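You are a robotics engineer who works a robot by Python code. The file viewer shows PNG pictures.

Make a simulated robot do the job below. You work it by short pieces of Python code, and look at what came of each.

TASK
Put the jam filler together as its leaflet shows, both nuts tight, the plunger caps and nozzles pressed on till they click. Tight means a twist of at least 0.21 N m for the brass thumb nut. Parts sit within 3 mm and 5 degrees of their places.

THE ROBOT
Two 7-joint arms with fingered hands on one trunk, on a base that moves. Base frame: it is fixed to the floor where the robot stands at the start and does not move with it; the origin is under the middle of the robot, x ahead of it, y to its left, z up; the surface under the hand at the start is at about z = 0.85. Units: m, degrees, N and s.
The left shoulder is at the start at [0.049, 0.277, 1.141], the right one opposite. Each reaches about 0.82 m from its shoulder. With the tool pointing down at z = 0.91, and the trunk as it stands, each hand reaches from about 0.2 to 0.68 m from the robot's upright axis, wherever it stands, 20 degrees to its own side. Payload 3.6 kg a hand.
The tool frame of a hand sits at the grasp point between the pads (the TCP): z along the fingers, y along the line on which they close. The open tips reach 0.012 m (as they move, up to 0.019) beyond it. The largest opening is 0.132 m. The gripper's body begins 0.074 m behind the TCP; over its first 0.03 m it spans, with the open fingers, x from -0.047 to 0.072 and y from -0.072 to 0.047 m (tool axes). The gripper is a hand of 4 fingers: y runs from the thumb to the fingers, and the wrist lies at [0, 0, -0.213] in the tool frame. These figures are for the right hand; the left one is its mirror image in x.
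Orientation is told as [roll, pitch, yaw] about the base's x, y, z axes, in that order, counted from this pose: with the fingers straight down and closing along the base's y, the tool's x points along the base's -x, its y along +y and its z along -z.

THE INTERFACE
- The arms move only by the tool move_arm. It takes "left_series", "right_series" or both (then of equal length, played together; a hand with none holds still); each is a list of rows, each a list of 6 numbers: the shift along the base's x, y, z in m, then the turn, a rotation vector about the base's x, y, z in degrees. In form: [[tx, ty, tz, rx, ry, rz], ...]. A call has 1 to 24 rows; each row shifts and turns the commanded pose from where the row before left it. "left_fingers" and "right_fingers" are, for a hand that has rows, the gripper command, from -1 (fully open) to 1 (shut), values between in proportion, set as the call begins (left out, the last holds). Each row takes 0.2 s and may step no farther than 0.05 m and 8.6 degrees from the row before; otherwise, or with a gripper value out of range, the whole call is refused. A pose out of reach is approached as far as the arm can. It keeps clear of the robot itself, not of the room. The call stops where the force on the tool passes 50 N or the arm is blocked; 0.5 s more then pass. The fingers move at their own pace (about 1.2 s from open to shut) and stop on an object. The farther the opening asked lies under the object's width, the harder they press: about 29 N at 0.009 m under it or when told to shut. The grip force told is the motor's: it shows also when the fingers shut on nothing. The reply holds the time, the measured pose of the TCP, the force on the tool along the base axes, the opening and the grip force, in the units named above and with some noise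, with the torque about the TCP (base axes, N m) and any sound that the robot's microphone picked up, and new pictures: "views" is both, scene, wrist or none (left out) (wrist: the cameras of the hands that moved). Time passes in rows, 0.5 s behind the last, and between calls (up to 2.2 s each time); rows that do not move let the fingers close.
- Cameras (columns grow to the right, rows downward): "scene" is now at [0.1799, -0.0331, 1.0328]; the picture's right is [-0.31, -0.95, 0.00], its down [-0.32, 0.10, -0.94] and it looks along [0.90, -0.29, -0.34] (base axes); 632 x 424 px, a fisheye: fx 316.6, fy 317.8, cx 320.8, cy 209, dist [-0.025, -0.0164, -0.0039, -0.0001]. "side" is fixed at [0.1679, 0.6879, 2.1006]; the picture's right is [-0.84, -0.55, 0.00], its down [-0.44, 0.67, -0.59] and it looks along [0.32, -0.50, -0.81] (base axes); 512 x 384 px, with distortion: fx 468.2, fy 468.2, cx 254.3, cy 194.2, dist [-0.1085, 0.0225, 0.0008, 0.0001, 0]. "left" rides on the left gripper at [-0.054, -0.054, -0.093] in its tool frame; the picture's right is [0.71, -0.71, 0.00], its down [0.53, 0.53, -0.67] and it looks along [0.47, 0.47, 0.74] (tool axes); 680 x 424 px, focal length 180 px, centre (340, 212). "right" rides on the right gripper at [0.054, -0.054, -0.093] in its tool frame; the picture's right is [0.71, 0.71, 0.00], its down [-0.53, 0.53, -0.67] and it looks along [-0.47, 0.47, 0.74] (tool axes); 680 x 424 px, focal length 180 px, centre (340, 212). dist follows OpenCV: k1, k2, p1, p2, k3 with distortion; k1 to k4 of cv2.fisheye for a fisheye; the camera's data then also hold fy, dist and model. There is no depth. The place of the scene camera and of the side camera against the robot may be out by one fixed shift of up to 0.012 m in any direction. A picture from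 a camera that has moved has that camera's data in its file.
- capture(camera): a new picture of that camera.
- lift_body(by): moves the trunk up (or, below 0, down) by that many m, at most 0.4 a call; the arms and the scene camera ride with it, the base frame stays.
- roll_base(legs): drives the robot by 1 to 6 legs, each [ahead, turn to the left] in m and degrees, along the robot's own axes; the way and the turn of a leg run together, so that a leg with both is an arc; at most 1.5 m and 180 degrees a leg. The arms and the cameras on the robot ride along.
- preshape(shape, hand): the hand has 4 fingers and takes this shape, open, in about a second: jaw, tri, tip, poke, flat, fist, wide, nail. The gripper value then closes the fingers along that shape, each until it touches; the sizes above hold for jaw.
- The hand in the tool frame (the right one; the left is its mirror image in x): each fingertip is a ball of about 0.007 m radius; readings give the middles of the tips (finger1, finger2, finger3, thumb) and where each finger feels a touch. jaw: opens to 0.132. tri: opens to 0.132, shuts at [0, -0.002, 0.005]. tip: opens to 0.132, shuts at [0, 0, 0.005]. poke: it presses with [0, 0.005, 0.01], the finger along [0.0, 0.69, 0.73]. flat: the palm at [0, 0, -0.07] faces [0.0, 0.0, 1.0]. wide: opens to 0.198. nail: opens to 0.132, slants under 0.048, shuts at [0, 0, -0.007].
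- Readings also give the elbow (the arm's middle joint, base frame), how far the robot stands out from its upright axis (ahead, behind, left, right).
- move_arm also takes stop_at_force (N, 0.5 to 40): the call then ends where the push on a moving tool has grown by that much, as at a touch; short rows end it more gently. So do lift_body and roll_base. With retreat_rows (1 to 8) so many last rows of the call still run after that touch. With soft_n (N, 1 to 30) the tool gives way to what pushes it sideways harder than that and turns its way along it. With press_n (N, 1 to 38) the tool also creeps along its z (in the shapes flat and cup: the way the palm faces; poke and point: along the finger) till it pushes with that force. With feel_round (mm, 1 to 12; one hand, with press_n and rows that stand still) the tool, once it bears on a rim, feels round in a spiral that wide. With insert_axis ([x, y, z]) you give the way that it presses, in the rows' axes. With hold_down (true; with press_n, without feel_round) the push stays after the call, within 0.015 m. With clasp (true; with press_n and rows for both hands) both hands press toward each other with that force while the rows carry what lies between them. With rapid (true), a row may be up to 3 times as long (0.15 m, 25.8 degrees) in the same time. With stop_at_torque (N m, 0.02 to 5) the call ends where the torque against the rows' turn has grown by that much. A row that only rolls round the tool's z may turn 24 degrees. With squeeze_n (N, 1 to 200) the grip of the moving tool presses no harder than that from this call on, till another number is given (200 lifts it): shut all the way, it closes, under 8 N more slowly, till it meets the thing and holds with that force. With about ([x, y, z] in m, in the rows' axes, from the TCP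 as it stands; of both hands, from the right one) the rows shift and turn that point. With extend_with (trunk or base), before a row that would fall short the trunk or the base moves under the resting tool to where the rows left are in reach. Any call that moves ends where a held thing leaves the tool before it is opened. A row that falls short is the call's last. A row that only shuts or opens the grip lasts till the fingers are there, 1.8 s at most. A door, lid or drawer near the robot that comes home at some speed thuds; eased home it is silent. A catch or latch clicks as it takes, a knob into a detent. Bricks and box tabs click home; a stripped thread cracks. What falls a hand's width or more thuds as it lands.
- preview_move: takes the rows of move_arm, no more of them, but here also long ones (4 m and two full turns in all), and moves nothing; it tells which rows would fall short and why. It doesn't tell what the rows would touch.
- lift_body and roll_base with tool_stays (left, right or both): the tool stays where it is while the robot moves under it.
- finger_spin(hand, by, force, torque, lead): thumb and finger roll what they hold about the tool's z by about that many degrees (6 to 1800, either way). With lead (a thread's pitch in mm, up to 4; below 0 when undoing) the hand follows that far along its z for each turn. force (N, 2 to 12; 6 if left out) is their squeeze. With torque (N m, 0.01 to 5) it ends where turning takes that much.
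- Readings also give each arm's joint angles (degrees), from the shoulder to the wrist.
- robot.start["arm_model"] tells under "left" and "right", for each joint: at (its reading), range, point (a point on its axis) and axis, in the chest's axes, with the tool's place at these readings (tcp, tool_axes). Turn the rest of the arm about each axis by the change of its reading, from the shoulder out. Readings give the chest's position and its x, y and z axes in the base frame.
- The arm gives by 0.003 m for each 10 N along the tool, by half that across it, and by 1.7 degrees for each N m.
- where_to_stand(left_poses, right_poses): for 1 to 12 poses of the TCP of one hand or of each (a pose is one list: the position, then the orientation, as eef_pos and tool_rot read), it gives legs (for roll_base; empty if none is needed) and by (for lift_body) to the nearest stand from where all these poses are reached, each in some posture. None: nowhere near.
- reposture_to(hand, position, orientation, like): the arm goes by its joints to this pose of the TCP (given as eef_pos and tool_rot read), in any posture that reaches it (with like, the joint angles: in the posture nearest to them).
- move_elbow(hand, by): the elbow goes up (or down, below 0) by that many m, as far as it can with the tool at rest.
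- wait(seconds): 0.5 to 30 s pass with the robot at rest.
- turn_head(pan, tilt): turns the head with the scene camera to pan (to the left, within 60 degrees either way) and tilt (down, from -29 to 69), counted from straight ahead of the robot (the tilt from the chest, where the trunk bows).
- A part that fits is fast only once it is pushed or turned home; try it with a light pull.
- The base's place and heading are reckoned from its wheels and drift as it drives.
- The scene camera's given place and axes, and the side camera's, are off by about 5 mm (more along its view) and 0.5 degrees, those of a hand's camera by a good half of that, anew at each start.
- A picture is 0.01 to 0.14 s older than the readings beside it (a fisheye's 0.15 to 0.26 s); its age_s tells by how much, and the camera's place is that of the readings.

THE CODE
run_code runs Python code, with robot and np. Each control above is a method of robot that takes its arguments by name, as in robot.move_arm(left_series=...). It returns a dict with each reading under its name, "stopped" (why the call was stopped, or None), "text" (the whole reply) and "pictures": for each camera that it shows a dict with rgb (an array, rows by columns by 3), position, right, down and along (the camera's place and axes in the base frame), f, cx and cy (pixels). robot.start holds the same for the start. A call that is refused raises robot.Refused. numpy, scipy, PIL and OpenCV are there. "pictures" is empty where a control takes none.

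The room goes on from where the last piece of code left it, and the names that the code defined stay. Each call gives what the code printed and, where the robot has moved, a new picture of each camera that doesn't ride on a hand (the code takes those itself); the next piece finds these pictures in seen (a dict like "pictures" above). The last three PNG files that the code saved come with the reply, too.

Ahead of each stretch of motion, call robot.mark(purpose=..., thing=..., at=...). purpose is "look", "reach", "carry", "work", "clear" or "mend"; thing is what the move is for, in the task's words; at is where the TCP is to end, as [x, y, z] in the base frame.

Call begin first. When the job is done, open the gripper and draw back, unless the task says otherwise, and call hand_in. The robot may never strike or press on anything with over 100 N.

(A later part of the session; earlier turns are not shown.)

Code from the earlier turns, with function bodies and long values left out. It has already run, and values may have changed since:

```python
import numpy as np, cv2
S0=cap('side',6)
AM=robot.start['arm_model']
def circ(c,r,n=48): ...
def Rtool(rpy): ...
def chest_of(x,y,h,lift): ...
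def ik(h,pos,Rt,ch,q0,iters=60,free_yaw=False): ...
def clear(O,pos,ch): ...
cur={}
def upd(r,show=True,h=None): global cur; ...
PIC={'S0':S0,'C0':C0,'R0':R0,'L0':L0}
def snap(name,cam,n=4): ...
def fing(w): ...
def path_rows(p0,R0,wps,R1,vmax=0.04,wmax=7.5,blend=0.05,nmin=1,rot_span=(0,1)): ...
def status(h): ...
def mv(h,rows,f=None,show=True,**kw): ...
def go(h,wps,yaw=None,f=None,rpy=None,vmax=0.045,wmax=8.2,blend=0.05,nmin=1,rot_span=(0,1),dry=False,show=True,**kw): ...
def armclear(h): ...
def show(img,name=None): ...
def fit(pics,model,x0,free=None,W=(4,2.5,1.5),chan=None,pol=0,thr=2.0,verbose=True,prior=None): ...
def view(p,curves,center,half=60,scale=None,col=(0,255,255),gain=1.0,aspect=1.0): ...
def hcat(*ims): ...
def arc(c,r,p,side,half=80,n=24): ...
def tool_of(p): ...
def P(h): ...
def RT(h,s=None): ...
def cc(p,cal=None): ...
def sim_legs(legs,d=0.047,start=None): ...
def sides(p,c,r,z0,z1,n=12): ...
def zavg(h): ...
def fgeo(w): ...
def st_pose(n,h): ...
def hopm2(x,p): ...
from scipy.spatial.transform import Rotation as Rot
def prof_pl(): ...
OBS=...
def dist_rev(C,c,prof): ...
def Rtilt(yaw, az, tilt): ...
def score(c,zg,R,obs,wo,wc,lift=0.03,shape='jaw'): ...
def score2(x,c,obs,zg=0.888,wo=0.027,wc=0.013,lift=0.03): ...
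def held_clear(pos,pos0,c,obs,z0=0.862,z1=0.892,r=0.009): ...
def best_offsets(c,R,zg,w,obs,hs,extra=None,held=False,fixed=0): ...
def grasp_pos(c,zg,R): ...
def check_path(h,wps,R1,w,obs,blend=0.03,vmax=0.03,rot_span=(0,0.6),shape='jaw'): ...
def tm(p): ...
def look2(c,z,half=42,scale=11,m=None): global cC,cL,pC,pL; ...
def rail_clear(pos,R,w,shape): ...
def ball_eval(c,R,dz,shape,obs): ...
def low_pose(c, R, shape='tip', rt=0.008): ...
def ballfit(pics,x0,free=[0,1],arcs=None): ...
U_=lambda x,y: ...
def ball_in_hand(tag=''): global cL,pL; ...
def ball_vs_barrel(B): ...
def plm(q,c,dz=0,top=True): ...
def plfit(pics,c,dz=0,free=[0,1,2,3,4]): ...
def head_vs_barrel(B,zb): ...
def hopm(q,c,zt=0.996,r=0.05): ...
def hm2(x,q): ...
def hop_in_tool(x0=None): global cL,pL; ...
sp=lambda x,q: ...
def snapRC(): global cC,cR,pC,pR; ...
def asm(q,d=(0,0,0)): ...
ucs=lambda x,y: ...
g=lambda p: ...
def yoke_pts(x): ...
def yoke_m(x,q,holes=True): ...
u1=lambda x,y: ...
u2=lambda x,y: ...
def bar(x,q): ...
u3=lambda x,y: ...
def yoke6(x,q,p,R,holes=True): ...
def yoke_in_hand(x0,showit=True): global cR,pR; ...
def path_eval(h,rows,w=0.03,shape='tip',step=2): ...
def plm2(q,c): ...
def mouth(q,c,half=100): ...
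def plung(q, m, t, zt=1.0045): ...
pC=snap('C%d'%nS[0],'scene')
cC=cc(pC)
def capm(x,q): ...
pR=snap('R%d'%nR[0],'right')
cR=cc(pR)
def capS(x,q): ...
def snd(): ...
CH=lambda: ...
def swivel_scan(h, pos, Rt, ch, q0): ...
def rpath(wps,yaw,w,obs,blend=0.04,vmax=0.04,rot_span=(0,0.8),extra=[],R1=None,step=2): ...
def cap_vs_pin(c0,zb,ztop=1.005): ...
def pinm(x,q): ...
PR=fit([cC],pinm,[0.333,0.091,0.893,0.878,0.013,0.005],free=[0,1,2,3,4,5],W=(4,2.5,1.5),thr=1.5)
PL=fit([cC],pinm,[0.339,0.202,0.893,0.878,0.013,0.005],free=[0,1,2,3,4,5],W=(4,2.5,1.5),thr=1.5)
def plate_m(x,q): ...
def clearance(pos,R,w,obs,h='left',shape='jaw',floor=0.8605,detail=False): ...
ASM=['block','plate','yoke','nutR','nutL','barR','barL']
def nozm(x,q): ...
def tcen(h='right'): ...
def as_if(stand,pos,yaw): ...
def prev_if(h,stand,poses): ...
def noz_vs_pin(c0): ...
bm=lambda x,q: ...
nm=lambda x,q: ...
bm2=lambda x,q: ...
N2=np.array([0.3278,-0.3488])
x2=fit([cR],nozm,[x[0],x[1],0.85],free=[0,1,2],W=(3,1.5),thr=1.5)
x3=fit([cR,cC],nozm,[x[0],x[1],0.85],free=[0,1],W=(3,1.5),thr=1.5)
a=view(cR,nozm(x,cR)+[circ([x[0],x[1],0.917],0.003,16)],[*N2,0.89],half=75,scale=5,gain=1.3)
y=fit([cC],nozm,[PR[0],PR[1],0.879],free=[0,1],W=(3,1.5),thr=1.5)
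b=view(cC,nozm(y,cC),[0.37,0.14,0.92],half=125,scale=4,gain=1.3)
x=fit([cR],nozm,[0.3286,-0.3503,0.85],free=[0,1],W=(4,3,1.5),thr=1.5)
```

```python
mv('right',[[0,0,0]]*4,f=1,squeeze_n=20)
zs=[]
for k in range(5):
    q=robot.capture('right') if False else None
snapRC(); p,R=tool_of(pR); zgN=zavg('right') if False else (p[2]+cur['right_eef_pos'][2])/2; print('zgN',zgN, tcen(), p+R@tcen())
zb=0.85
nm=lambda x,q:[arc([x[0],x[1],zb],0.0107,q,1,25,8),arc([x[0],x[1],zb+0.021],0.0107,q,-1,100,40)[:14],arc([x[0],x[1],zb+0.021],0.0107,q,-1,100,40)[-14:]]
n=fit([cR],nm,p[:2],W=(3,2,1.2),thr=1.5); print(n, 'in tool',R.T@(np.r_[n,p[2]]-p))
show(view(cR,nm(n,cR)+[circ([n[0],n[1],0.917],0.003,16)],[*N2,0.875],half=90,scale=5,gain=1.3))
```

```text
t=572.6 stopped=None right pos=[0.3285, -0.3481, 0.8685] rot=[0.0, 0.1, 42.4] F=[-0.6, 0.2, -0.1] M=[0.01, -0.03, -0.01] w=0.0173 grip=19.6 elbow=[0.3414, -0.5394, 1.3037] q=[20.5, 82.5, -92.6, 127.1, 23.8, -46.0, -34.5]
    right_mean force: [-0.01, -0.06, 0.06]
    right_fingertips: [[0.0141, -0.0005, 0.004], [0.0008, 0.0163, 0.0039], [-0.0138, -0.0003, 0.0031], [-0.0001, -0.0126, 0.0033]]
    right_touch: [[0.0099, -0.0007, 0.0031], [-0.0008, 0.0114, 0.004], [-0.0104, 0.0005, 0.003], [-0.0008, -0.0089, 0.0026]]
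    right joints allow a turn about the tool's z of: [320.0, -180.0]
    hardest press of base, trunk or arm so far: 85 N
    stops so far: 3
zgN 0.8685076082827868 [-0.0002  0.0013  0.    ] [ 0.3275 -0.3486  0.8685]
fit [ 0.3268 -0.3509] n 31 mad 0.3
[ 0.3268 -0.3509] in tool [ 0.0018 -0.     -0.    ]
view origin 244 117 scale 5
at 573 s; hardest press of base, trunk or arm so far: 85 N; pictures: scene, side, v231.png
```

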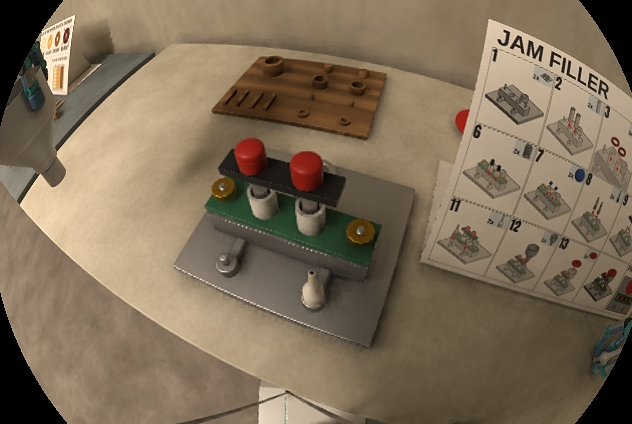

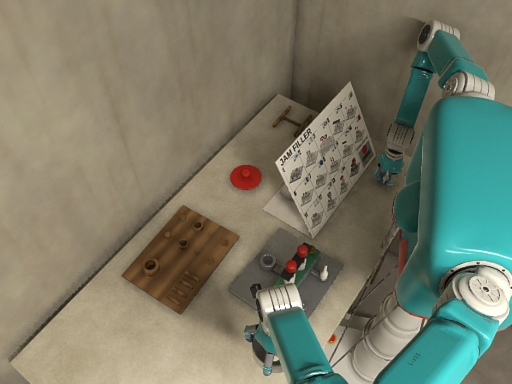

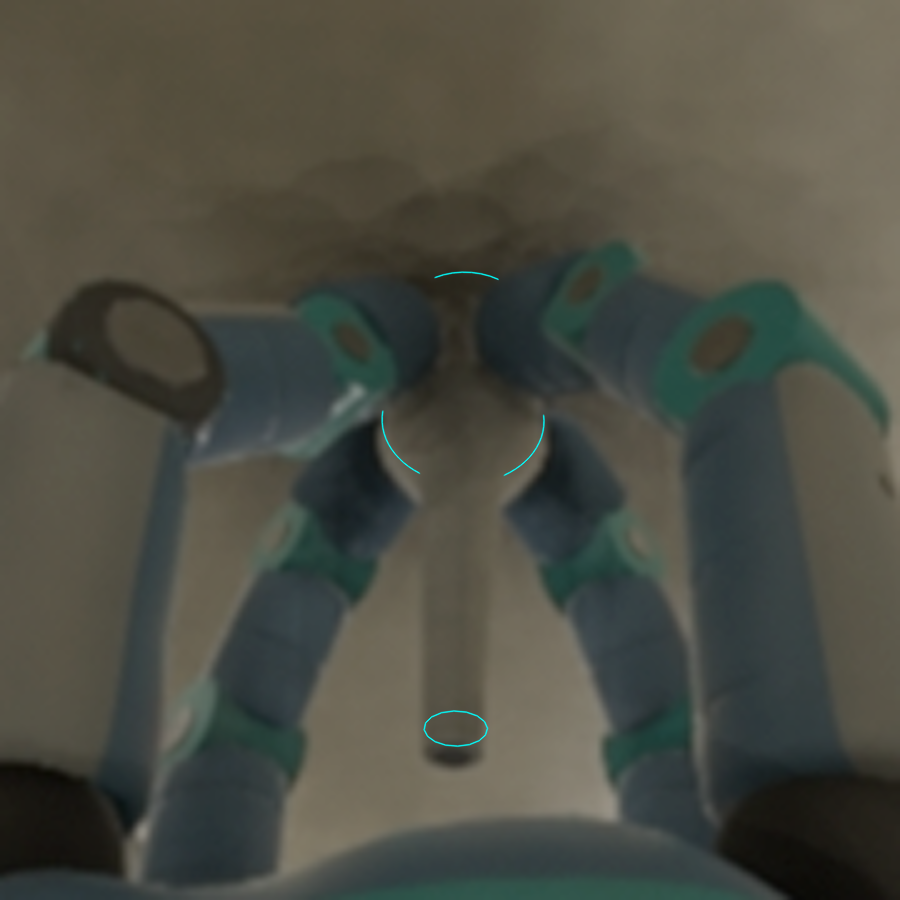

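```python
print(cur['robot x, y, heading'], cur['chest position'], cur.get('stands out'))
LID=np.array([0.727,-0.105])
def ev2(h,stand,pos,yaw,q0=None):
    ch=chest_of(*stand); q,err,O=ik(h,np.array(pos,float),Rtool([0,0,yaw]),ch,AM[h]['at'] if q0 is None else q0); return q,err,np.round(clear(O,np.array(pos,float),ch),3),O
lift=cur['chest position'][2]-1.12
for st in [(0.12,0,28),(0.125,0.003,32),(0.127,0.004,36.3),(0.14,0.01,28),(0.14,0.03,28),(0.13,0.04,24)]:
    print(st)
    for k,pos,yaw in [('lid',[*LID,0.885],42),('lid0',[*LID,0.885],10),('lidup',[*LID,1.0],42),('mid',[0.715,0.09,1.05],42),('hop',[0.489,0.134,1.06],42),('pL',[0.34,0.2016,0.9],42),('pLup',[0.335,0.15,0.985],42)]:
        q,err,c,O=ev2('right',(*st,lift),pos,yaw); print('   ',k,round(err,4),c,q.round(0),O[3].round(2))
```

```text
[0.0804, -0.0074, 18.2] [0.0829, -0.0072, 1.3607] [0.422, 0.256, 0.607, 0.655]
(0.12, 0, 28)
    lid 0.0 [0.024 0.244 0.322] [ 47.  49. -67.  67.  72. -64. -77.] [ 0.56 -0.3   1.23]
    lid0 0.0 [0.023 0.244 0.321] [ 47.  49. -66.  67.  72. -65. -45.] [ 0.56 -0.3   1.23]
    lidup 0.0 [0.098 0.275 0.287] [ 56.  62. -68.  85.  80. -73. -70.] [ 0.57 -0.33  1.3 ]
    mid 0.0 [0.128 0.216 0.397] [ 76.  36. -77.  64.  86. -78. -62.] [ 0.59 -0.16  1.33]
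    hop 0.0 [0.135 0.157 0.398] [ 83.  31. -87. 102.  82. -75. -16.] [ 0.59 -0.13  1.35]
    pL 0.0 [0.087 0.099 0.395] [ 64.  -0. -92.  78.  60. -74.  -7.] [ 0.47 -0.04  1.21]
    pLup 0.0 [0.119 0.046 0.397] [ 78.  10. -94. 104.  69. -75.   8.] [ 0.53 -0.05  1.28]
(0.125, 0.003, 32)
    lid 0.0 [0.035 0.264 0.313] [ 42.  56. -65.  75.  72. -63. -73.] [ 0.57 -0.31  1.24]
    lid0 0.0 [0.034 0.264 0.312] [ 42.  56. -64.  75.  72. -63. -41.] [ 0.57 -0.31  1.24]
    lidup 0.0 [0.098 0.285 0.281] [ 50.  69. -65.  91.  80. -71. -67.] [ 0.59 -0.34  1.31]
    mid 0.0 [0.128 0.234 0.412] [ 74.  44. -77.  73.  86. -77. -56.] [ 0.62 -0.17  1.33]
    hop 0.0 [0.135 0.154 0.413] [ 82.  36. -87. 108.  81. -75. -11.] [ 0.61 -0.12  1.35]
    pL 0.0 [0.071 0.104 0.411] [ 63.   3. -92.  83.  59. -74.  -2.] [ 0.5  -0.02  1.2 ]
    pLup 0.0 [0.114 0.04  0.413] [ 77.  13. -95. 108.  67. -75.  14.] [ 0.55 -0.03  1.28]
(0.127, 0.004, 36.3)
    lid 0.0 [0.045 0.279 0.309] [ 37.  62. -64.  81.  72. -60. -69.] [ 0.59 -0.31  1.25]
    lid0 0.0 [0.044 0.279 0.309] [ 37.  62. -63.  81.  72. -61. -37.] [ 0.59 -0.31  1.25]
    lidup 0.0 [0.098 0.293 0.279] [ 44.  76. -62.  97.  80. -69. -65.] [ 0.6  -0.34  1.32]
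    mid 0.0 [0.128 0.252 0.427] [ 71.  52. -76.  81.  85. -76. -52.] [ 0.64 -0.18  1.33]
    hop 0.0 [0.135 0.156 0.429] [ 80.  41. -87. 113.  79. -75.  -6.] [ 0.63 -0.11  1.35]
    pL 0.0 [0.059 0.109 0.426] [ 62.   7. -92.  87.  58. -75.   3.] [ 0.51 -0.01  1.2 ]
    pLup 0.0 [0.112 0.038 0.428] [ 76.  16. -95. 111.  66. -75.  19.] [ 0.56 -0.01  1.28]
(0.14, 0.01, 28)
    lid 0.0 [0.033 0.253 0.311] [ 45.  53. -67.  74.  71. -64. -73.] [ 0.57 -0.31  1.23]
    lid0 0.0 [0.031 0.253 0.311] [ 44.  52. -66.  74.  70. -64. -41.] [ 0.57 -0.31  1.23]
    lidup 0.0 [0.098 0.275 0.28 ] [ 54.  65. -68.  91.  79. -72. -67.] [ 0.59 -0.34  1.31]
    mid 0.0 [0.128 0.224 0.407] [ 76.  40. -78.  72.  86. -77. -57.] [ 0.62 -0.17  1.33]
    hop 0.0 [0.135 0.135 0.408] [ 84.  32. -88. 107.  81. -75. -11.] [ 0.61 -0.12  1.35]
    pL 0.0 [0.072 0.089 0.405] [ 63.  -1. -93.  82.  59. -75.  -3.] [ 0.49 -0.03  1.2 ]
    pLup 0.0 [0.114 0.028 0.407] [ 78.   9. -96. 106.  68. -75.  13.] [ 0.55 -0.03  1.28]
(0.14, 0.03, 28)
    lid 0.0 [0.032 0.26  0.316] [ 43.  55. -66.  76.  71. -63. -74.] [ 0.57 -0.3   1.24]
    lid0 0.0 [0.03  0.259 0.316] [ 43.  55. -65.  76.  71. -64. -42.] [ 0.57 -0.3   1.23]
    lidup 0.0 [0.098 0.28  0.285] [ 52.  68. -67.  92.  79. -72. -68.] [ 0.58 -0.34  1.31]
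    mid 0.0 [0.128 0.232 0.427] [ 74.  43. -78.  76.  85. -77. -56.] [ 0.62 -0.17  1.33]
    hop 0.0 [0.135 0.131 0.428] [ 83.  35. -88. 111.  80. -75. -10.] [ 0.61 -0.12  1.35]
    pL 0.0 [0.063 0.087 0.425] [ 62.   2. -94.  87.  57. -76.  -1.] [ 0.5  -0.02  1.2 ]
    pLup 0.0 [0.112 0.017 0.427] [ 77.  11. -97. 111.  66. -75.  15.] [ 0.55 -0.02  1.28]
(0.13, 0.04, 24)
    lid 0.0 [0.019 0.244 0.333] [ 47.  49. -67.  67.  72. -64. -81.] [ 0.55 -0.29  1.23]
    lid0 0.0 [0.018 0.244 0.332] [ 47.  49. -66.  67.  72. -65. -49.] [ 0.54 -0.29  1.23]
    lidup 0.0 [0.098 0.275 0.297] [ 56.  62. -69.  85.  80. -73. -73.] [ 0.56 -0.32  1.3 ]
    mid 0.0 [0.128 0.219 0.426] [ 76.  37. -78.  68.  86. -77. -62.] [ 0.59 -0.16  1.33]
    hop 0.0 [0.135 0.137 0.427] [ 83.  33. -88. 108.  81. -75. -15.] [ 0.59 -0.13  1.35]
    pL 0.0 [0.076 0.087 0.424] [ 62.   2. -94.  86.  57. -75.  -5.] [ 0.49 -0.03  1.2 ]
    pLup 0.0 [0.116 0.02  0.426] [ 77.  11. -96. 110.  66. -75.  11.] [ 0.54 -0.04  1.28]
at 573 s; hardest press of base, trunk or arm so far: 85 N; pictures: none, as the robot has not moved
```

```python
for st in [(0.12,0,28),(0.12,0,30),(0.12,0,32),(0.11,-0.003,32),(0.11,-0.003,34)]:
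    prev_if('right',st,[((0.36,-0.06,0.96),42),((0.345,0.02,0.975),42),((0.333,0.09,0.977),42),((0.336,0.15,0.972),42),((0.34,0.2,0.95),42),((0.34,0.2016,0.897),42)])
for y in (0.11,0.135,0.16):
    prev_if('right',(0.0804,-0.0074,18.2),[((0.36,-0.2,0.94),42),((0.36,-0.06,0.96),42),((0.345,0.02,0.975),42),((0.333,0.09,0.977),42),((0.333,y,0.977),42)])
```

```text
right (0.12, 0, 28) every row is in reach
right (0.12, 0, 30) every row is in reach
right (0.12, 0, 32) every row is in reach
right (0.11, -0.003, 32) every row is in reach
right (0.11, -0.003, 34) every row is in reach
right (0.0804, -0.0074, 18.2) every row is in reach
right (0.0804, -0.0074, 18.2) every row is in reach
right (0.0804, -0.0074, 18.2) every row is in reach
at 573 s; hardest press of base, trunk or arm so far: 85 N; pictures: scene, side
```

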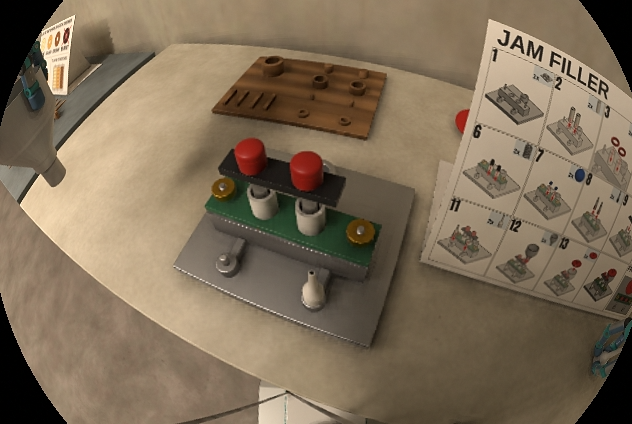

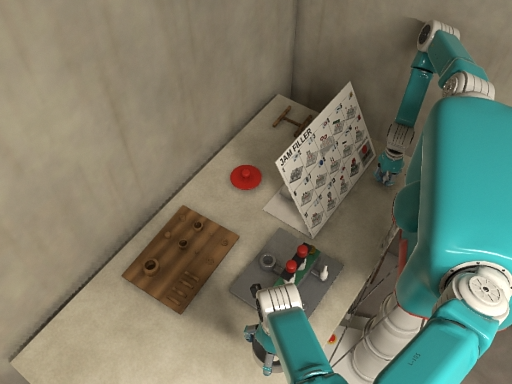

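```python
p0=P('right'); obs=ASM+['nR_on']
robot.mark(purpose='carry',thing='second nozzle',at=[0.34,0.2016,0.898])
rows=rpath([[p0[0],p0[1],0.905],[0.355,-0.24,0.935],[0.362,-0.1,0.96],[0.347,0.0,0.976]],42,0.021,obs,blend=[0.025,0.05,0.05],vmax=0.042,step=3)
print(sim_legs([[0.037,15]],d=0.04))
```

```text
i x y z err leaf body wall handleaf obst q4 q2 elbow
[0.0, 0.328, -0.35, 0.882, 0.0, 0.065, 0.173, 0.08, 0.057, 0.061, 129.0, 84.0, 0.34, -0.54, 1.31]
[3.0, 0.348, -0.267, 0.927, 0.0, 0.076, 0.095, 0.107, 0.067, 0.109, 138.0, 77.0, 0.38, -0.51, 1.29]
[6.0, 0.359, -0.153, 0.95, 0.0, 0.084, 0.045, 0.195, 0.075, 0.133, 136.0, 56.0, 0.43, -0.43, 1.23]
[9.0, 0.353, -0.038, 0.97, 0.0, 0.079, 0.067, 0.313, 0.097, 0.069, 125.0, 34.0, 0.46, -0.31, 1.19]
[11.0, 0.347, -0.0, 0.976, 0.0, 0.078, 0.062, 0.353, 0.108, 0.047, 120.0, 27.0, 0.46, -0.27, 1.19]
min obst 0.047 max q4 138
12 every row is in reach
(array([ 0.1194, -0.0002, 33.2   ]), np.float64(0.11937973785902559))
at 573 s; hardest press of base, trunk or arm so far: 85 N; pictures: scene, side
```

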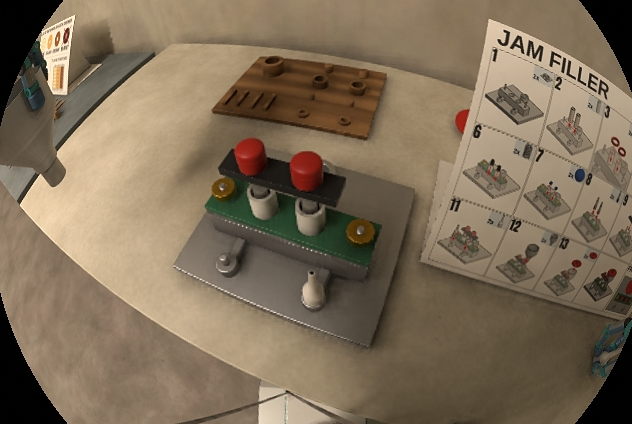

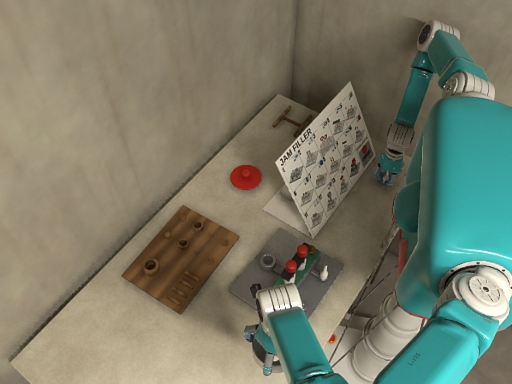

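```python
pC_ref=pC
mv('right',rows); print(armclear('right'))
snapRC(); p,R=tool_of(pR); zb=p[2]-(zgN-0.85); ct=p+R@tcen(); print(p,ct,zb)
a=view(cC,[circ([ct[0],ct[1],zb],0.0107,24),circ([ct[0],ct[1],zb+0.021],0.0107,24),circ([ct[0],ct[1],zb+0.067],0.003,16)],[ct[0],ct[1],zb+0.03],half=70,scale=6,gain=1.5)
b=view(cR,[circ([ct[0],ct[1],zb],0.0107,24),circ([ct[0],ct[1],zb+0.021],0.0107,24),circ([ct[0],ct[1],zb+0.067],0.003,16)],[ct[0],ct[1],zb+0.03],half=70,scale=6,gain=1.3)
show(hcat(a,b))
```

```text
t=575.6 stopped=None right pos=[0.3474, 0.0009, 0.9766] rot=[0.2, 0.4, 41.8] F=[-0.3, 0.6, -0.8] M=[0.02, 0.0, 0.0] w=0.0174 grip=20.1 elbow=[0.4616, -0.2648, 1.1952] q=[51.0, 27.4, -79.5, 120.2, 53.9, -92.8, -13.9]
    right_fingertips: [[0.0141, -0.0005, 0.004], [0.0008, 0.0163, 0.0039], [-0.0138, -0.0003, 0.0031], [-0.0001, -0.0126, 0.0033]]
    right_touch: [[0.0094, -0.0003, 0.0034], [-0.0004, 0.012, 0.0047], [-0.0112, -0.0002, 0.0026], [-0.0006, -0.0081, 0.004]]
    right joints allow a turn about the tool's z of: [210.0, -190.0]
    hardest press of base, trunk or arm so far: 85 N
    stops so far: 3
[0.078 0.062 0.355]
[0.3482 0.0011 0.9766] [0.3475 0.0031 0.9766] 0.9580539422919045
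view origin 350 194 scale 6
view origin 265 144 scale 6
at 576 s; hardest press of base, trunk or arm so far: 85 N; pictures: scene, side, v232.png
```

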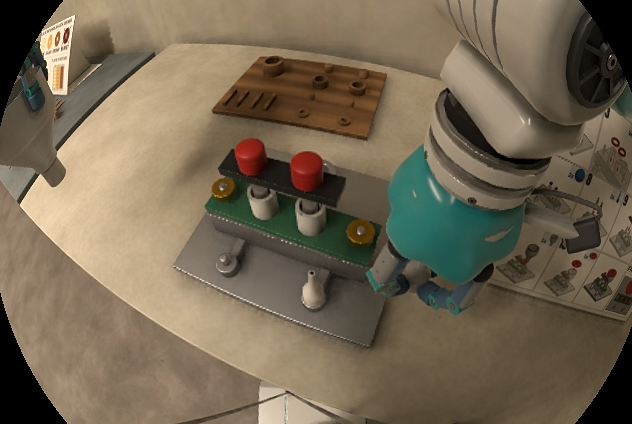

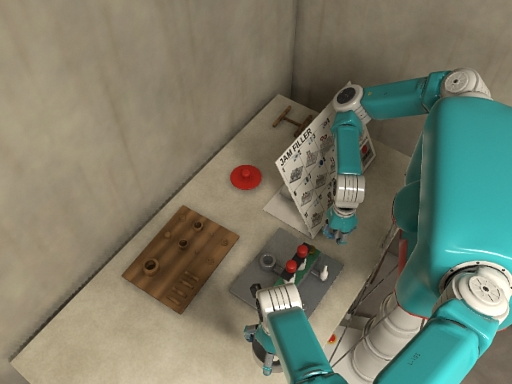

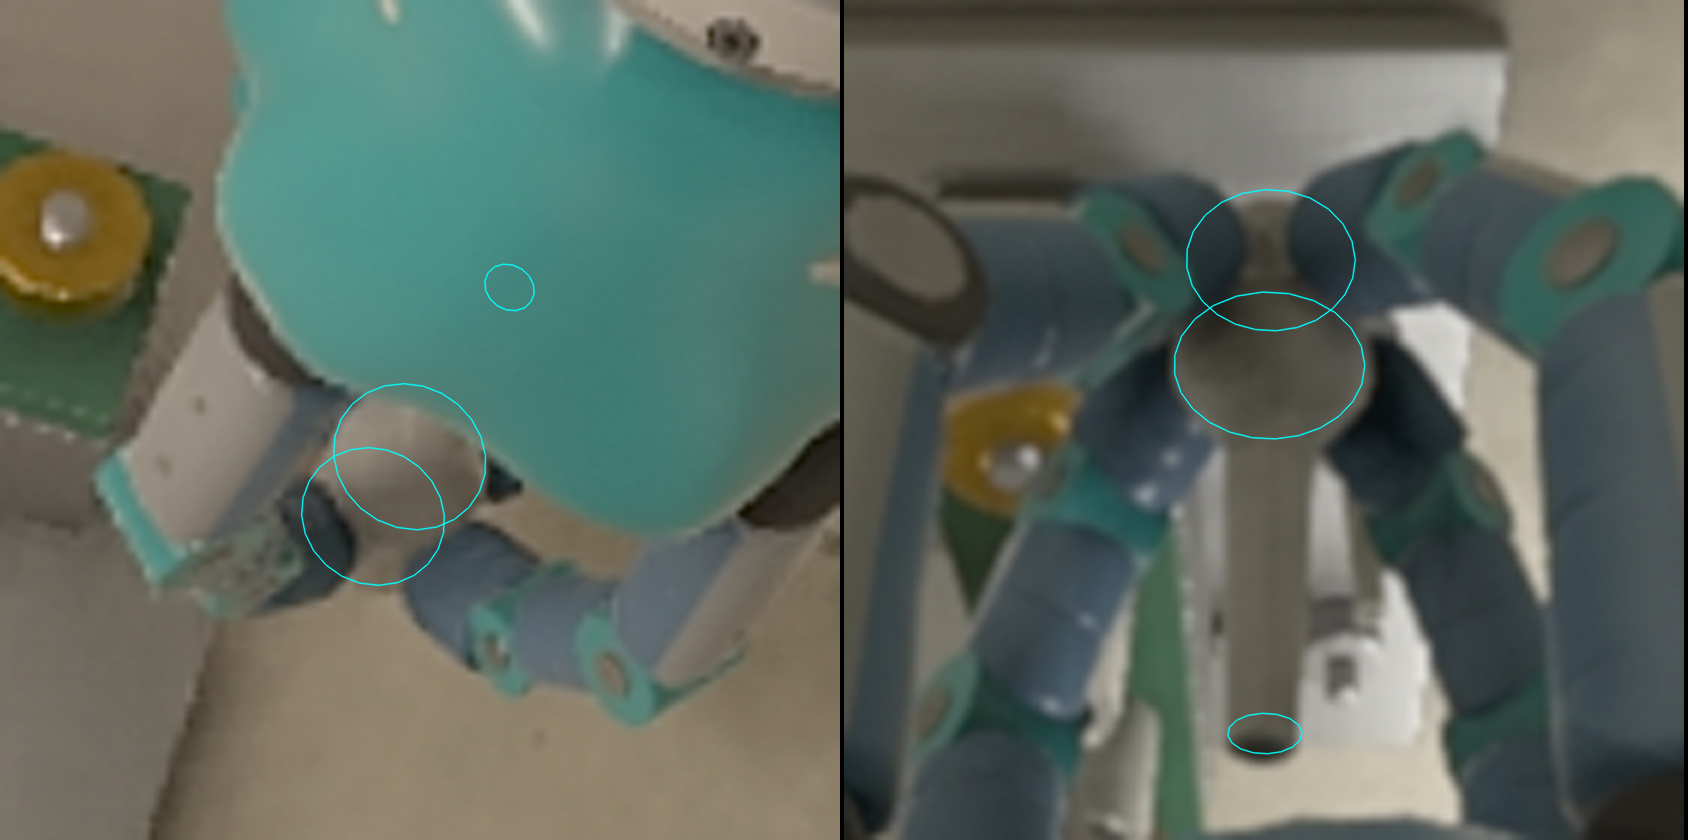

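```python
robot.mark(purpose='carry',thing='second nozzle',at=[0.34,0.2016,0.898])
r=robot.roll_base(legs=[[0.036,15]],tool_stays='right'); upd(r,False); status('right'); status('left'); print(cur['robot x, y, heading'],cur['chest position'],armclear('right'))
```

```text
t=579.0 stopped=None right pos=[0.3456, 0.0012, 0.9769] rot=[0.2, 0.4, 41.9] F=[-0.3, -0.1, -0.2] M=[0.0, 0.0, -0.01] w=0.0174 grip=20.4 elbow=[0.5441, -0.212, 1.1695] q=[42.3, 33.4, -81.7, 134.3, 45.8, -97.9, 5.2]
    right_fingertips: [[0.0141, -0.0005, 0.004], [-0.0003, 0.0141, 0.0033], [-0.0138, -0.0003, 0.0031], [-0.0001, -0.0126, 0.0033]]
    right_touch: [[0.0098, 0.0007, 0.0025], [-0.0002, 0.0121, 0.004], [-0.01, 0.0002, 0.0027], [-0.0009, -0.0079, 0.0044]]
    hardest press of base, trunk or arm so far: 85 N
    stops so far: 3
t=579.0 stopped=None left pos=[0.2272, 0.4676, 1.1233] rot=[0.0, -0.3, 29.6] F=[0.8, -0.4, -2.2] M=[-0.01, -0.01, -0.03] w=0.0933 grip=13.8 elbow=[-0.0149, 0.5503, 1.4737] q=[97.1, 84.2, -111.4, 128.5, -88.1, 61.5, -34.8]
    left_fingertips: [[-0.052, 0.0001, 0.0053], [-0.0003, 0.0508, 0.0047], [0.0537, 0.0, 0.0052], [-0.0003, -0.0549, 0.0062]]
    left_touch: [[-0.049, -0.0005, 0.0045], [-0.0002, 0.0492, 0.0048], [0.051, 0.0001, 0.0048], [-0.0002, -0.0505, 0.0064]]
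    hardest press of base, trunk or arm so far: 85 N
    stops so far: 3
[0.1194, -0.0055, 32.8] [0.1204, -0.0025, 1.36] [0.004 0.012 0.399]
at 579 s; hardest press of base, trunk or arm so far: 85 N; pictures: scene, side
```

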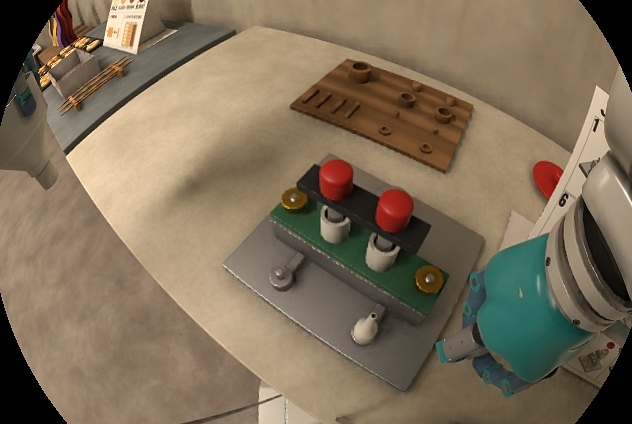

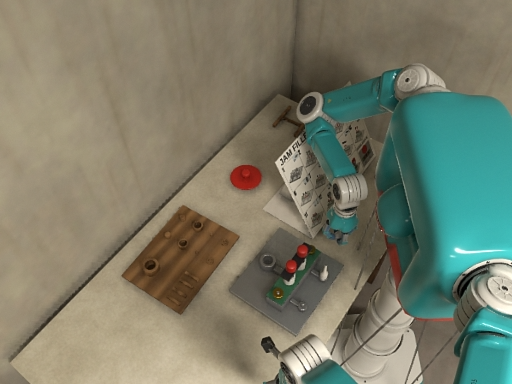

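```python
import glob,os
from PIL import Image
import cv2
pSn=snap('Sx1','side')
print([k for k in PIC if PIC[k]['cam']=='side'], [PIC[k]['state']['clock'] for k in PIC if PIC[k]['cam']=='side'])
ks=[k for k in PIC if PIC[k]['cam']=='side']
def crop(im,x0,y0,x1,y1,s): return cv2.resize(np.asarray(im)[y0:y1,x0:x1].astype(np.uint8),None,fx=s,fy=s,interpolation=cv2.INTER_CUBIC)
A=crop(S0['rgb'],250,70,400,250,5); B=crop(pSn['rgb'],250,70,400,250,5)
show(hcat(A,B))
```

```text
['S0', 'S1', 'S2', 'S3', 'S4', 'S5', 'S6', 'S7', 'S8', 'Sx1'] [0.0, 10.8, 29.0, 33.4, 41.1, 159.5, 383.3, 506.0, 525.9, 579.0]
at 579 s; hardest press of base, trunk or arm so far: 85 N; pictures: v233.png
```

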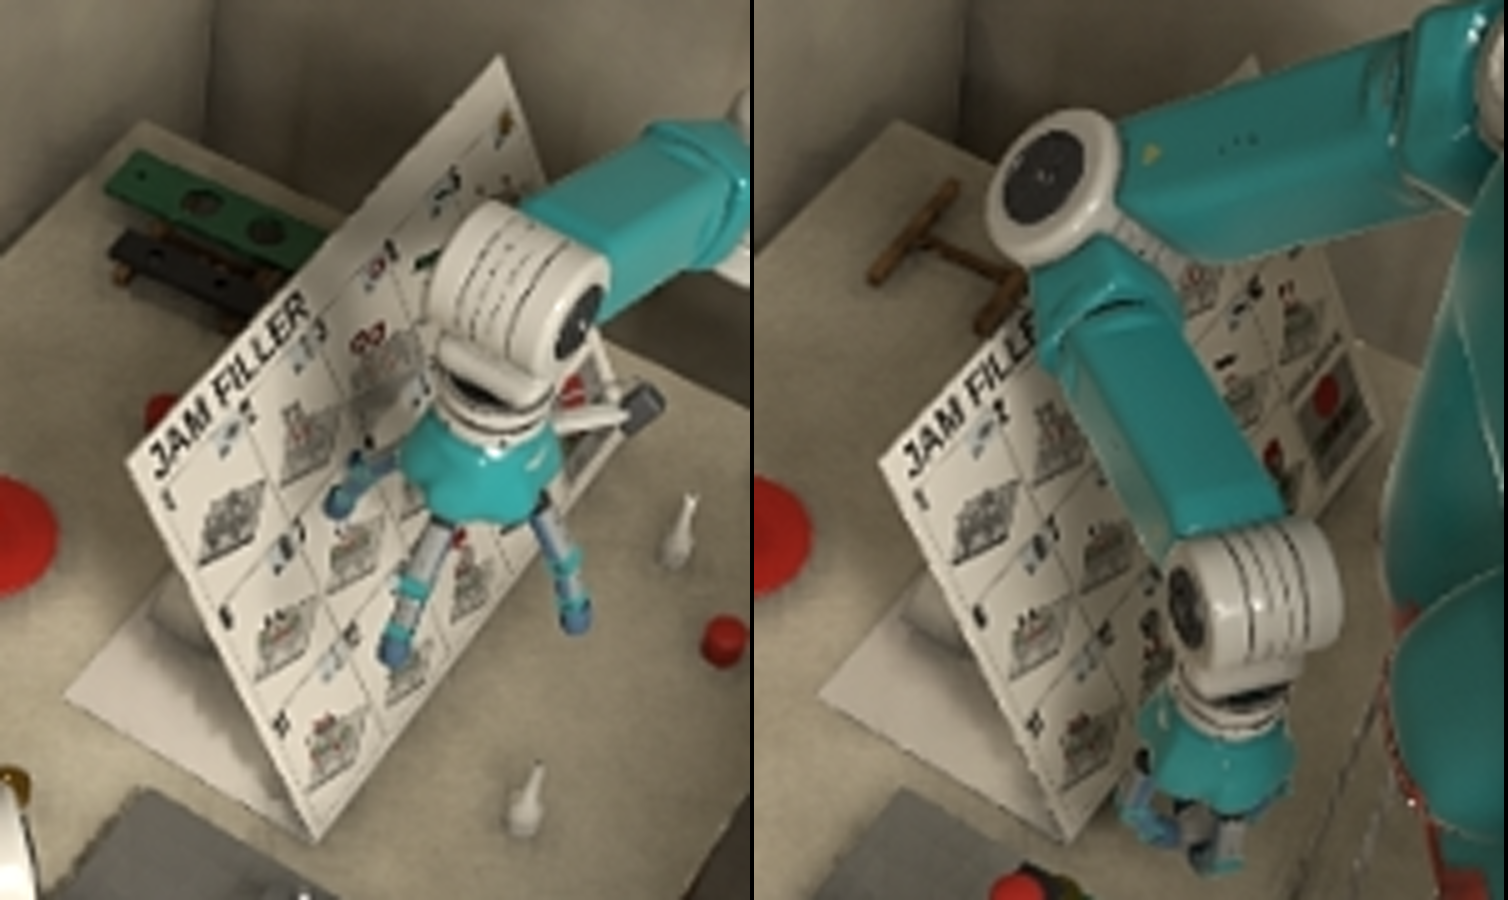

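```python
def shift(a,b,box):
    x0,y0,x1,y1=box; A=np.asarray(a,np.float32).mean(2); B=np.asarray(b,np.float32).mean(2)
    W=np.array([[1,0,x0],[0,1,y0]],np.float32)
    try:
        c,W=cv2.findTransformECC(A[y0:y1,x0:x1].copy(),B,W,cv2.MOTION_TRANSLATION,(3,100,1e-5),None,1); return round(c,3),np.round(W[:,2]-[x0,y0],2)
    except Exception as e: return 'fail'
for k in ['S0','S6','S7','S8']:
    print(k,[shift(PIC[k]['rgb'],pSn['rgb'],b) for b in [(272,150,298,172),(283,176,304,205),(300,205,320,240),(228,160,264,192),(125,205,240,290)]])
def arm_path(wps,yaw,h='right',q=None,**kw):
    rows=path_rows(P(h),RT(h),wps,Rtool([0,0,yaw]),0.03,8.2,0.03,1,(0,0.8)); p=P(h); R=RT(h); ch=CH(); q=np.array(cur[h+'_joint angles'] if q is None else q,float)
    for i,r_ in enumerate(rows):
        p=p+np.array(r_[:3]); R=Rot.from_rotvec(np.radians(r_[3:])).as_matrix()@R; q,err,O=ik(h,p,R,ch,q,iters=10)
        print(i,p.round(3),round(err,4),np.round(clear(O,p,ch),3),O[3].round(3),q.round(0))
arm_path([[0.333,0.09,0.977],[0.336,0.16,0.975],[0.34,0.2,0.95],[0.34,0.2016,0.897]],42)
```

```text
S0 [(0.971, array([-0.28, -0.14])), (0.966, array([-0.22, -0.05])), (0.554, array([-0.21, -1.26])), (0.991, array([0.1 , 0.21])), (0.554, array([6.97, 3.54]))]
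S6 [(0.964, array([-0.22, -0.1 ])), (0.914, array([ 0.  , -0.16])), (0.745, array([-0.12, -0.04])), (0.925, array([ 0.49, -0.62])), (0.228, array([-9.18, -0.15]))]
S7 [(0.978, array([-0.21, -0.13])), (0.991, array([-0.11, -0.14])), (0.863, array([-0.21, -0.1 ])), (0.999, array([-0.02,  0.04])), (0.999, array([-0.01, -0.01]))]
S8 [(0.819, array([-0.06, -0.02])), (0.312, array([ 1.26, -0.95])), 'fail', (0.985, array([-0.28, -0.03])), (0.98, array([-0.02, -0.03]))]
0 [0.345 0.012 0.977] 0.0 [0.005 0.018 0.399] [ 0.542 -0.2    1.168] [ 43.  32. -81. 132.  47. -98.   5.]
1 [0.342 0.03  0.977] 0.0 [0.007 0.026 0.4  ] [ 0.538 -0.182  1.166] [ 44.  29. -80. 129.  48. -98.   5.]
2 [0.338 0.058 0.977] 0.0 [0.012 0.032 0.4  ] [ 0.531 -0.156  1.165] [ 46.  24. -80. 124.  49. -99.   4.]
3 [0.335 0.086 0.977] 0.0 [0.019 0.031 0.4  ] [ 0.524 -0.132  1.165] [ 47.  20. -79. 119.  50. -98.   3.]
4 [0.334 0.114 0.976] 0.0 [0.028 0.038 0.401] [ 0.516 -0.11   1.168] [ 49.  16. -78. 113.  51. -98.   2.]
5 [0.335 0.142 0.975] 0.0 [0.037 0.05  0.401] [ 0.509 -0.089  1.172] [ 51.  12. -77. 107.  52. -97.  -1.]
6 [0.337 0.169 0.968] 0.0 [0.048 0.069 0.401] [ 0.499 -0.071  1.175] [ 52.   9. -76.  99.  52. -95.  -4.]
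7 [0.339 0.192 0.951] 0.0 [0.059 0.086 0.401] [ 0.487 -0.057  1.175] [ 53.   5. -77.  92.  51. -92.  -7.]
8 [0.34  0.201 0.925] 0.0 [0.065 0.097 0.401] [ 0.477 -0.053  1.168] [ 52.   3. -78.  86.  50. -88.  -9.]
9 [0.34  0.201 0.906] 0.0 [0.067 0.093 0.401] [ 0.47  -0.053  1.163] [ 51.   3. -79.  82.  49. -85. -10.]
10 [0.34  0.202 0.897] 0.0 [0.069 0.09  0.401] [ 0.467 -0.054  1.16 ] [ 50.   2. -80.  81.  48. -84. -11.]
at 579 s; hardest press of base, trunk or arm so far: 85 N; pictures: none, as the robot has not moved
```

```python
r=robot.move_elbow(hand='right',by=0.045); upd(r,False); status('right'); print(armclear('right'))
pSn2=snap('Sx2','side')
for k in ['S7','Sx1']:
    print(k,[shift(PIC[k]['rgb'],pSn2['rgb'],b) for b in [(272,150,298,172),(283,176,304,205),(300,205,320,240),(228,160,264,192),(125,205,240,290)]])
```

```text
t=580.1 stopped=None right pos=[0.3468, 0.0015, 0.976] rot=[0.2, 0.4, 41.9] F=[0.1, 0.4, -0.3] M=[-0.01, 0.02, -0.02] w=0.0174 grip=20.4 elbow=[0.5708, -0.1813, 1.2108] q=[53.5, 34.1, -91.5, 134.2, 49.4, -88.8, 13.4]
    right_fingertips: [[0.0141, -0.0005, 0.004], [-0.0003, 0.0141, 0.0033], [-0.0138, -0.0003, 0.0031], [-0.0001, -0.0126, 0.0033]]
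    right_touch: [[0.0098, 0.0005, 0.0032], [0.0003, 0.0125, 0.0044], [-0.0105, -0.0001, 0.0034], [-0.0005, -0.0077, 0.0038]]
    hardest press of base, trunk or arm so far: 85 N
    stops so far: 3
[0.039 0.013 0.401]
S7 [(0.962, array([-0.54, -0.32])), (0.973, array([-0.48, -0.28])), (0.845, array([-0.7 , -0.35])), (0.999, array([0.  , 0.05])), (1.0, array([-0.01,  0.  ]))]
Sx1 [(0.966, array([-0.37, -0.17])), (0.978, array([-0.44, -0.15])), (0.974, array([-0.49, -0.24])), (0.999, array([ 0.  , -0.01])), (1.0, array([-0.  ,  0.01]))]
at 580 s; hardest press of base, trunk or arm so far: 85 N; pictures: scene, side
```

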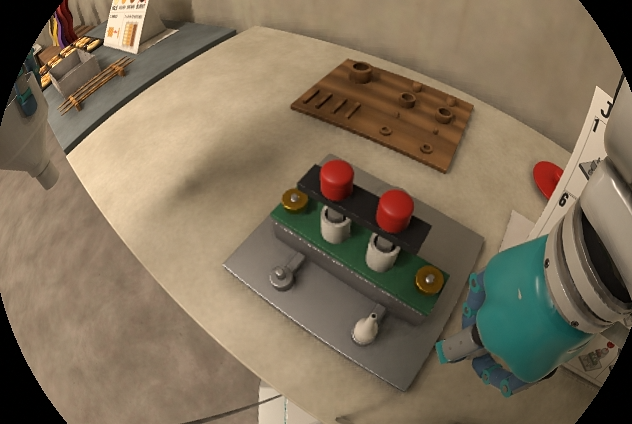

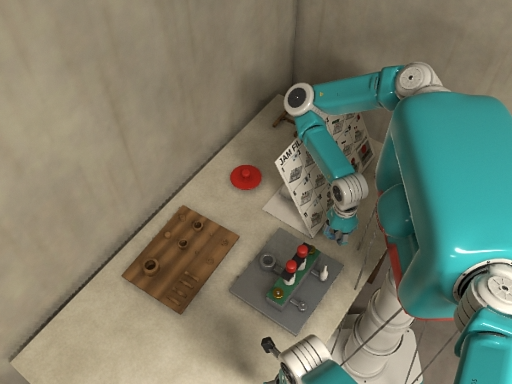

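```python
snapRC(); cref=cc(pC_ref)
bm=lambda x,q:[circ([x[0],x[1],0.879],0.013,30),arc([x[0],x[1],0.864],0.013,q,1,70,20)]+sides(q,x[:2],0.0046,0.881,0.890,4)
b0=fit([cref],bm,[PL[0],PL[1]],W=(4,2.5,1.5),thr=1.5); b1=fit([cC],bm,[PL[0],PL[1]],W=(6,4,2.5,1.5),thr=1.5)
n0=fit([cref],nozm,[PR[0],PR[1],0.879],free=[0,1],W=(4,2.5,1.5),thr=1.5); n1=fit([cC],nozm,[PR[0],PR[1],0.879],free=[0,1],W=(6,4,2.5,1.5),thr=1.5)
print(b1-b0,n1-n0)
show(hcat(view(cref,bm(b0,cref)+nozm(n0,cref),[0.335,0.145,0.89],half=75,scale=6,gain=1.3),view(cC,bm(b1,cC)+nozm(n1,cC),[0.335,0.145,0.89],half=75,scale=6,gain=1.3)))
```

```text
fit [0.3401 0.2015] n 57 mad 0.29
fit [0.3398 0.2005] n 59 mad 0.31
fit [0.3316 0.0896 0.879 ] n 51 mad 0.45
fit [0.3309 0.0896 0.879 ] n 52 mad 0.3
[-0.0002 -0.001 ] [-0.0007 -0.      0.    ]
view origin 190 202 scale 6
view origin 244 226 scale 6
at 580 s; hardest press of base, trunk or arm so far: 85 N; pictures: v234.png
```

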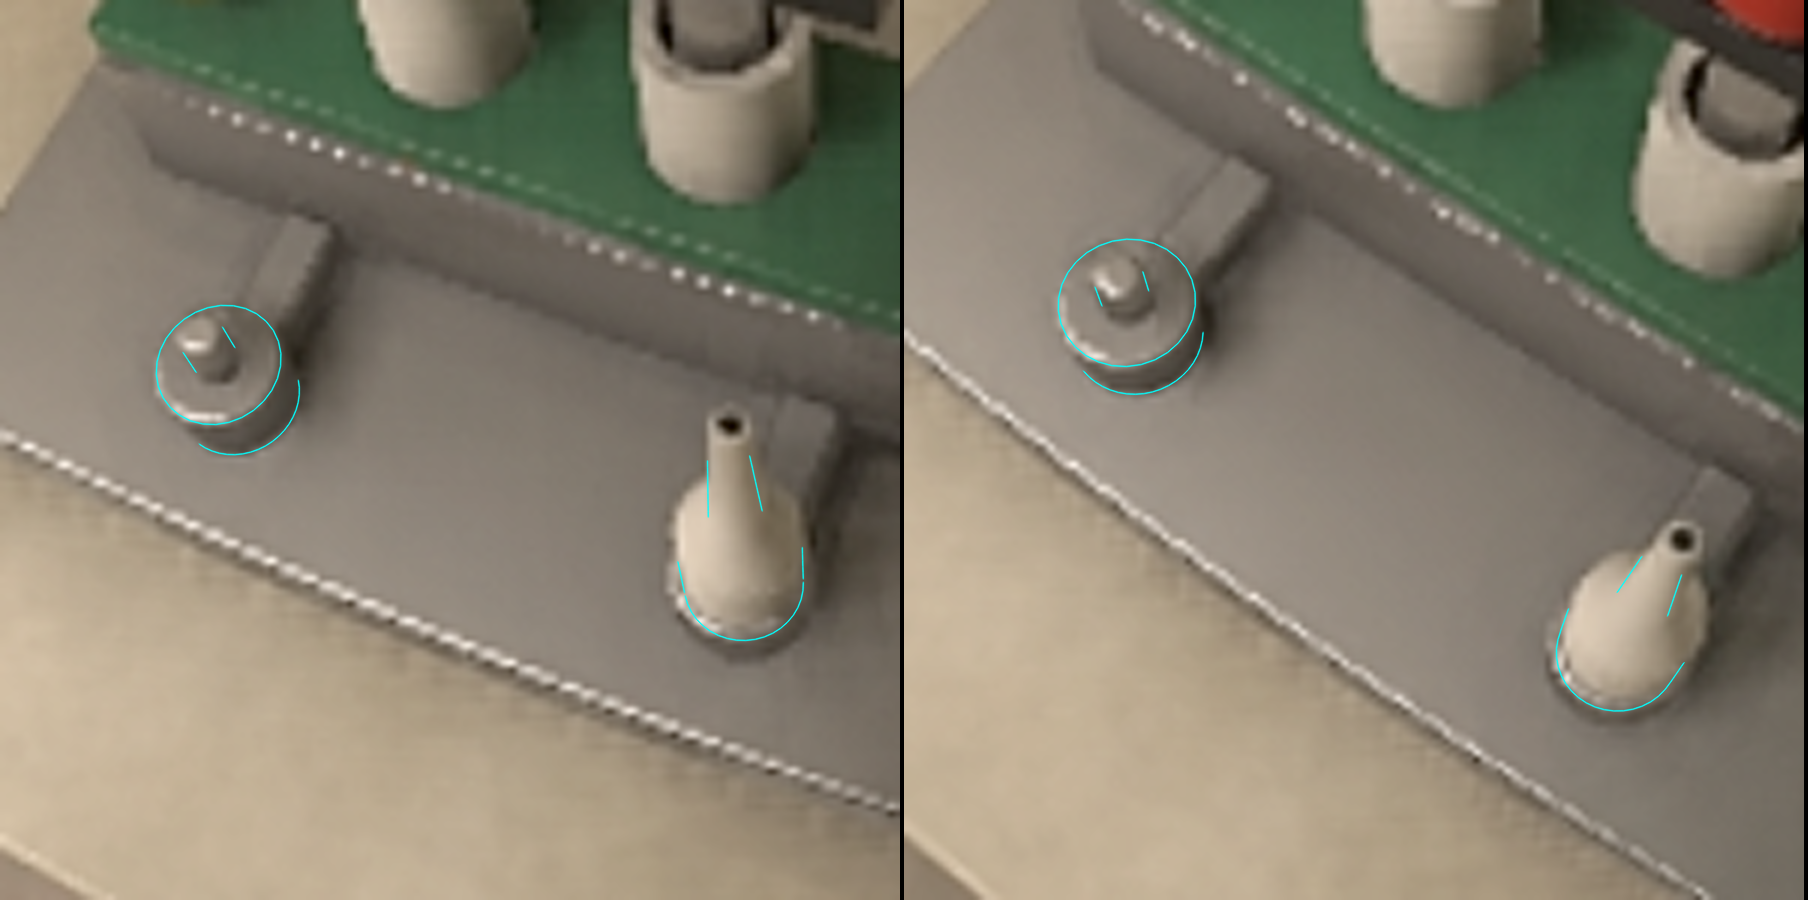

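```python
OBS['capR']=(np.array([0.4035,0.115]),[(0.017,0.988),(0.017,1.017),(0,1.017)]); OBS['capL']=(np.array([0.4045,0.169]),[(0.017,0.988),(0.017,1.017),(0,1.017)])
obs=ASM+['nR_on','capR','capL']
rows=rpath([[0.331,0.075,0.977],[0.333,0.15,0.976],[0.3405,0.198,0.952],[0.3408,0.1995,0.923]],42,0.021,obs,blend=[0.04,0.04,0.02],vmax=0.035,step=1,extra=[[0,0,-0.013,0,0,0]]*2)
```

```text
i x y z err leaf body wall handleaf obst q4 q2 elbow
[0.0, 0.344, 0.012, 0.976, 0.0, 0.038, 0.017, 0.402, 0.113, 0.036, 132.0, 32.0, 0.57, -0.17, 1.21]
[1.0, 0.339, 0.034, 0.976, 0.0, 0.037, 0.025, 0.402, 0.121, 0.019, 129.0, 29.0, 0.56, -0.15, 1.21]
[2.0, 0.334, 0.066, 0.977, 0.0, 0.038, 0.03, 0.402, 0.136, 0.012, 123.0, 24.0, 0.55, -0.12, 1.21]
[3.0, 0.332, 0.098, 0.977, 0.0, 0.044, 0.032, 0.402, 0.154, 0.011, 117.0, 19.0, 0.54, -0.1, 1.21]
[4.0, 0.333, 0.131, 0.975, 0.0, 0.052, 0.043, 0.403, 0.174, 0.015, 109.0, 15.0, 0.53, -0.08, 1.21]
[5.0, 0.335, 0.162, 0.969, 0.0, 0.06, 0.064, 0.403, 0.194, 0.012, 101.0, 11.0, 0.52, -0.06, 1.21]
[6.0, 0.339, 0.191, 0.953, 0.0, 0.067, 0.085, 0.403, 0.206, 0.008, 92.0, 7.0, 0.51, -0.04, 1.21]
[7.0, 0.341, 0.199, 0.934, 0.0, 0.069, 0.097, 0.403, 0.202, 0.008, 87.0, 5.0, 0.5, -0.04, 1.2]
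[8.0, 0.341, 0.2, 0.923, 0.0, 0.068, 0.101, 0.403, 0.198, 0.009, 86.0, 5.0, 0.49, -0.04, 1.2]
[9.0, 0.341, 0.2, 0.91, 0.0, 0.068, 0.106, 0.402, 0.193, 0.007, 83.0, 4.0, 0.49, -0.04, 1.19]
[10.0, 0.341, 0.2, 0.897, 0.0, 0.069, 0.108, 0.402, 0.188, 0.003, 81.0, 3.0, 0.48, -0.04, 1.19]
[10.0, 0.341, 0.2, 0.897, 0.0, 0.069, 0.108, 0.402, 0.188, 0.003, 81.0, 3.0, 0.48, -0.04, 1.19]
min obst 0.003 max q4 132
9 every row is in reach
at 580 s; hardest press of base, trunk or arm so far: 85 N; pictures: scene, side
```

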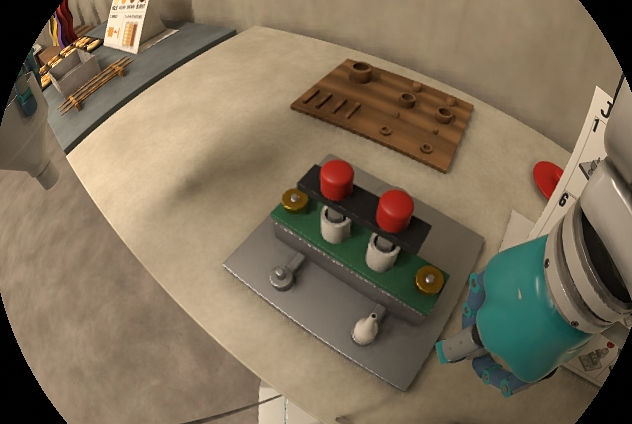

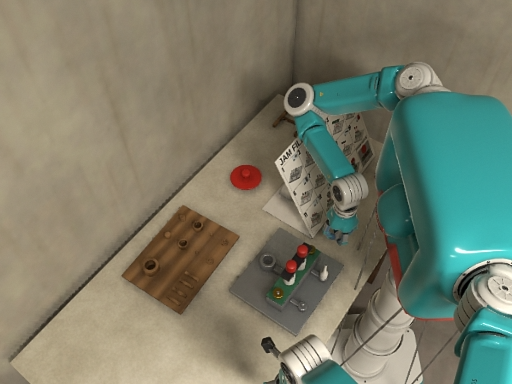

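```python
robot.mark(purpose='carry',thing='second nozzle',at=[0.3408,0.1995,0.898])
rows=rpath([[0.330,0.075,0.978],[0.331,0.15,0.977],[0.337,0.198,0.952],[0.3408,0.1995,0.923]],42,0.021,obs,blend=[0.04,0.04,0.02],vmax=0.035,step=9,extra=[[0,0,-0.013,0,0,0]]*2)
mv('right',rows); print(armclear('right'))
snapRC(); zgN0=zgN; zgN=zgN0-0.001
d1,d2,zb=noz_vs_pin([0.341,0.202])
```

```text
i x y z err leaf body wall handleaf obst q4 q2 elbow
[0.0, 0.344, 0.012, 0.976, 0.0, 0.038, 0.017, 0.402, 0.113, 0.036, 132.0, 32.0, 0.57, -0.17, 1.21]
[9.0, 0.341, 0.2, 0.91, 0.0, 0.068, 0.106, 0.402, 0.193, 0.007, 83.0, 4.0, 0.49, -0.04, 1.19]
[10.0, 0.341, 0.2, 0.897, 0.0, 0.069, 0.108, 0.402, 0.188, 0.003, 81.0, 3.0, 0.48, -0.04, 1.19]
min obst 0.003 max q4 132
9 every row is in reach
t=582.5 stopped=None right pos=[0.339, 0.1996, 0.9236] rot=[0.0, 0.1, 42.0] F=[0.1, 0.6, -0.3] M=[0.05, -0.01, 0.02] w=0.0175 grip=19.9 elbow=[0.4973, -0.0383, 1.201] q=[59.1, 4.8, -85.6, 85.9, 57.3, -80.9, -4.1]
    right_fingertips: [[0.0141, -0.0005, 0.004], [-0.0003, 0.0141, 0.0033], [-0.0138, -0.0003, 0.0031], [-0.0001, -0.0126, 0.0033]]
    right_touch: [[0.01, -0.0004, 0.0029], [-0.0004, 0.0118, 0.0037], [-0.01, -0.0001, 0.0035], [-0.0001, -0.0083, 0.0045]]
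    right joints allow a turn about the tool's z of: [160.0, -180.0]
    hardest press of base, trunk or arm so far: 85 N
    stops so far: 3
[0.068 0.1   0.403]
fit [0.3407 0.2022 0.8787 0.0127] n 76 mad 0.15
fit [0.3407 0.2024 0.879  0.013 ] n 76 mad 0.2
fit [0.3389 0.2036] n 33 mad 0.41
tool [0.3399 0.2003 0.923 ] by touch [0.3387 0.2016] nozzle [0.3389 0.2036] pin [0.3407 0.2024] pin-nozzle [ 0.0018 -0.0012] pin-touch [0.002  0.0008] bottom 0.9054615348672929
view origin 257 129 scale 7
at 583 s; hardest press of base, trunk or arm so far: 85 N; pictures: scene, side, v235.png
```

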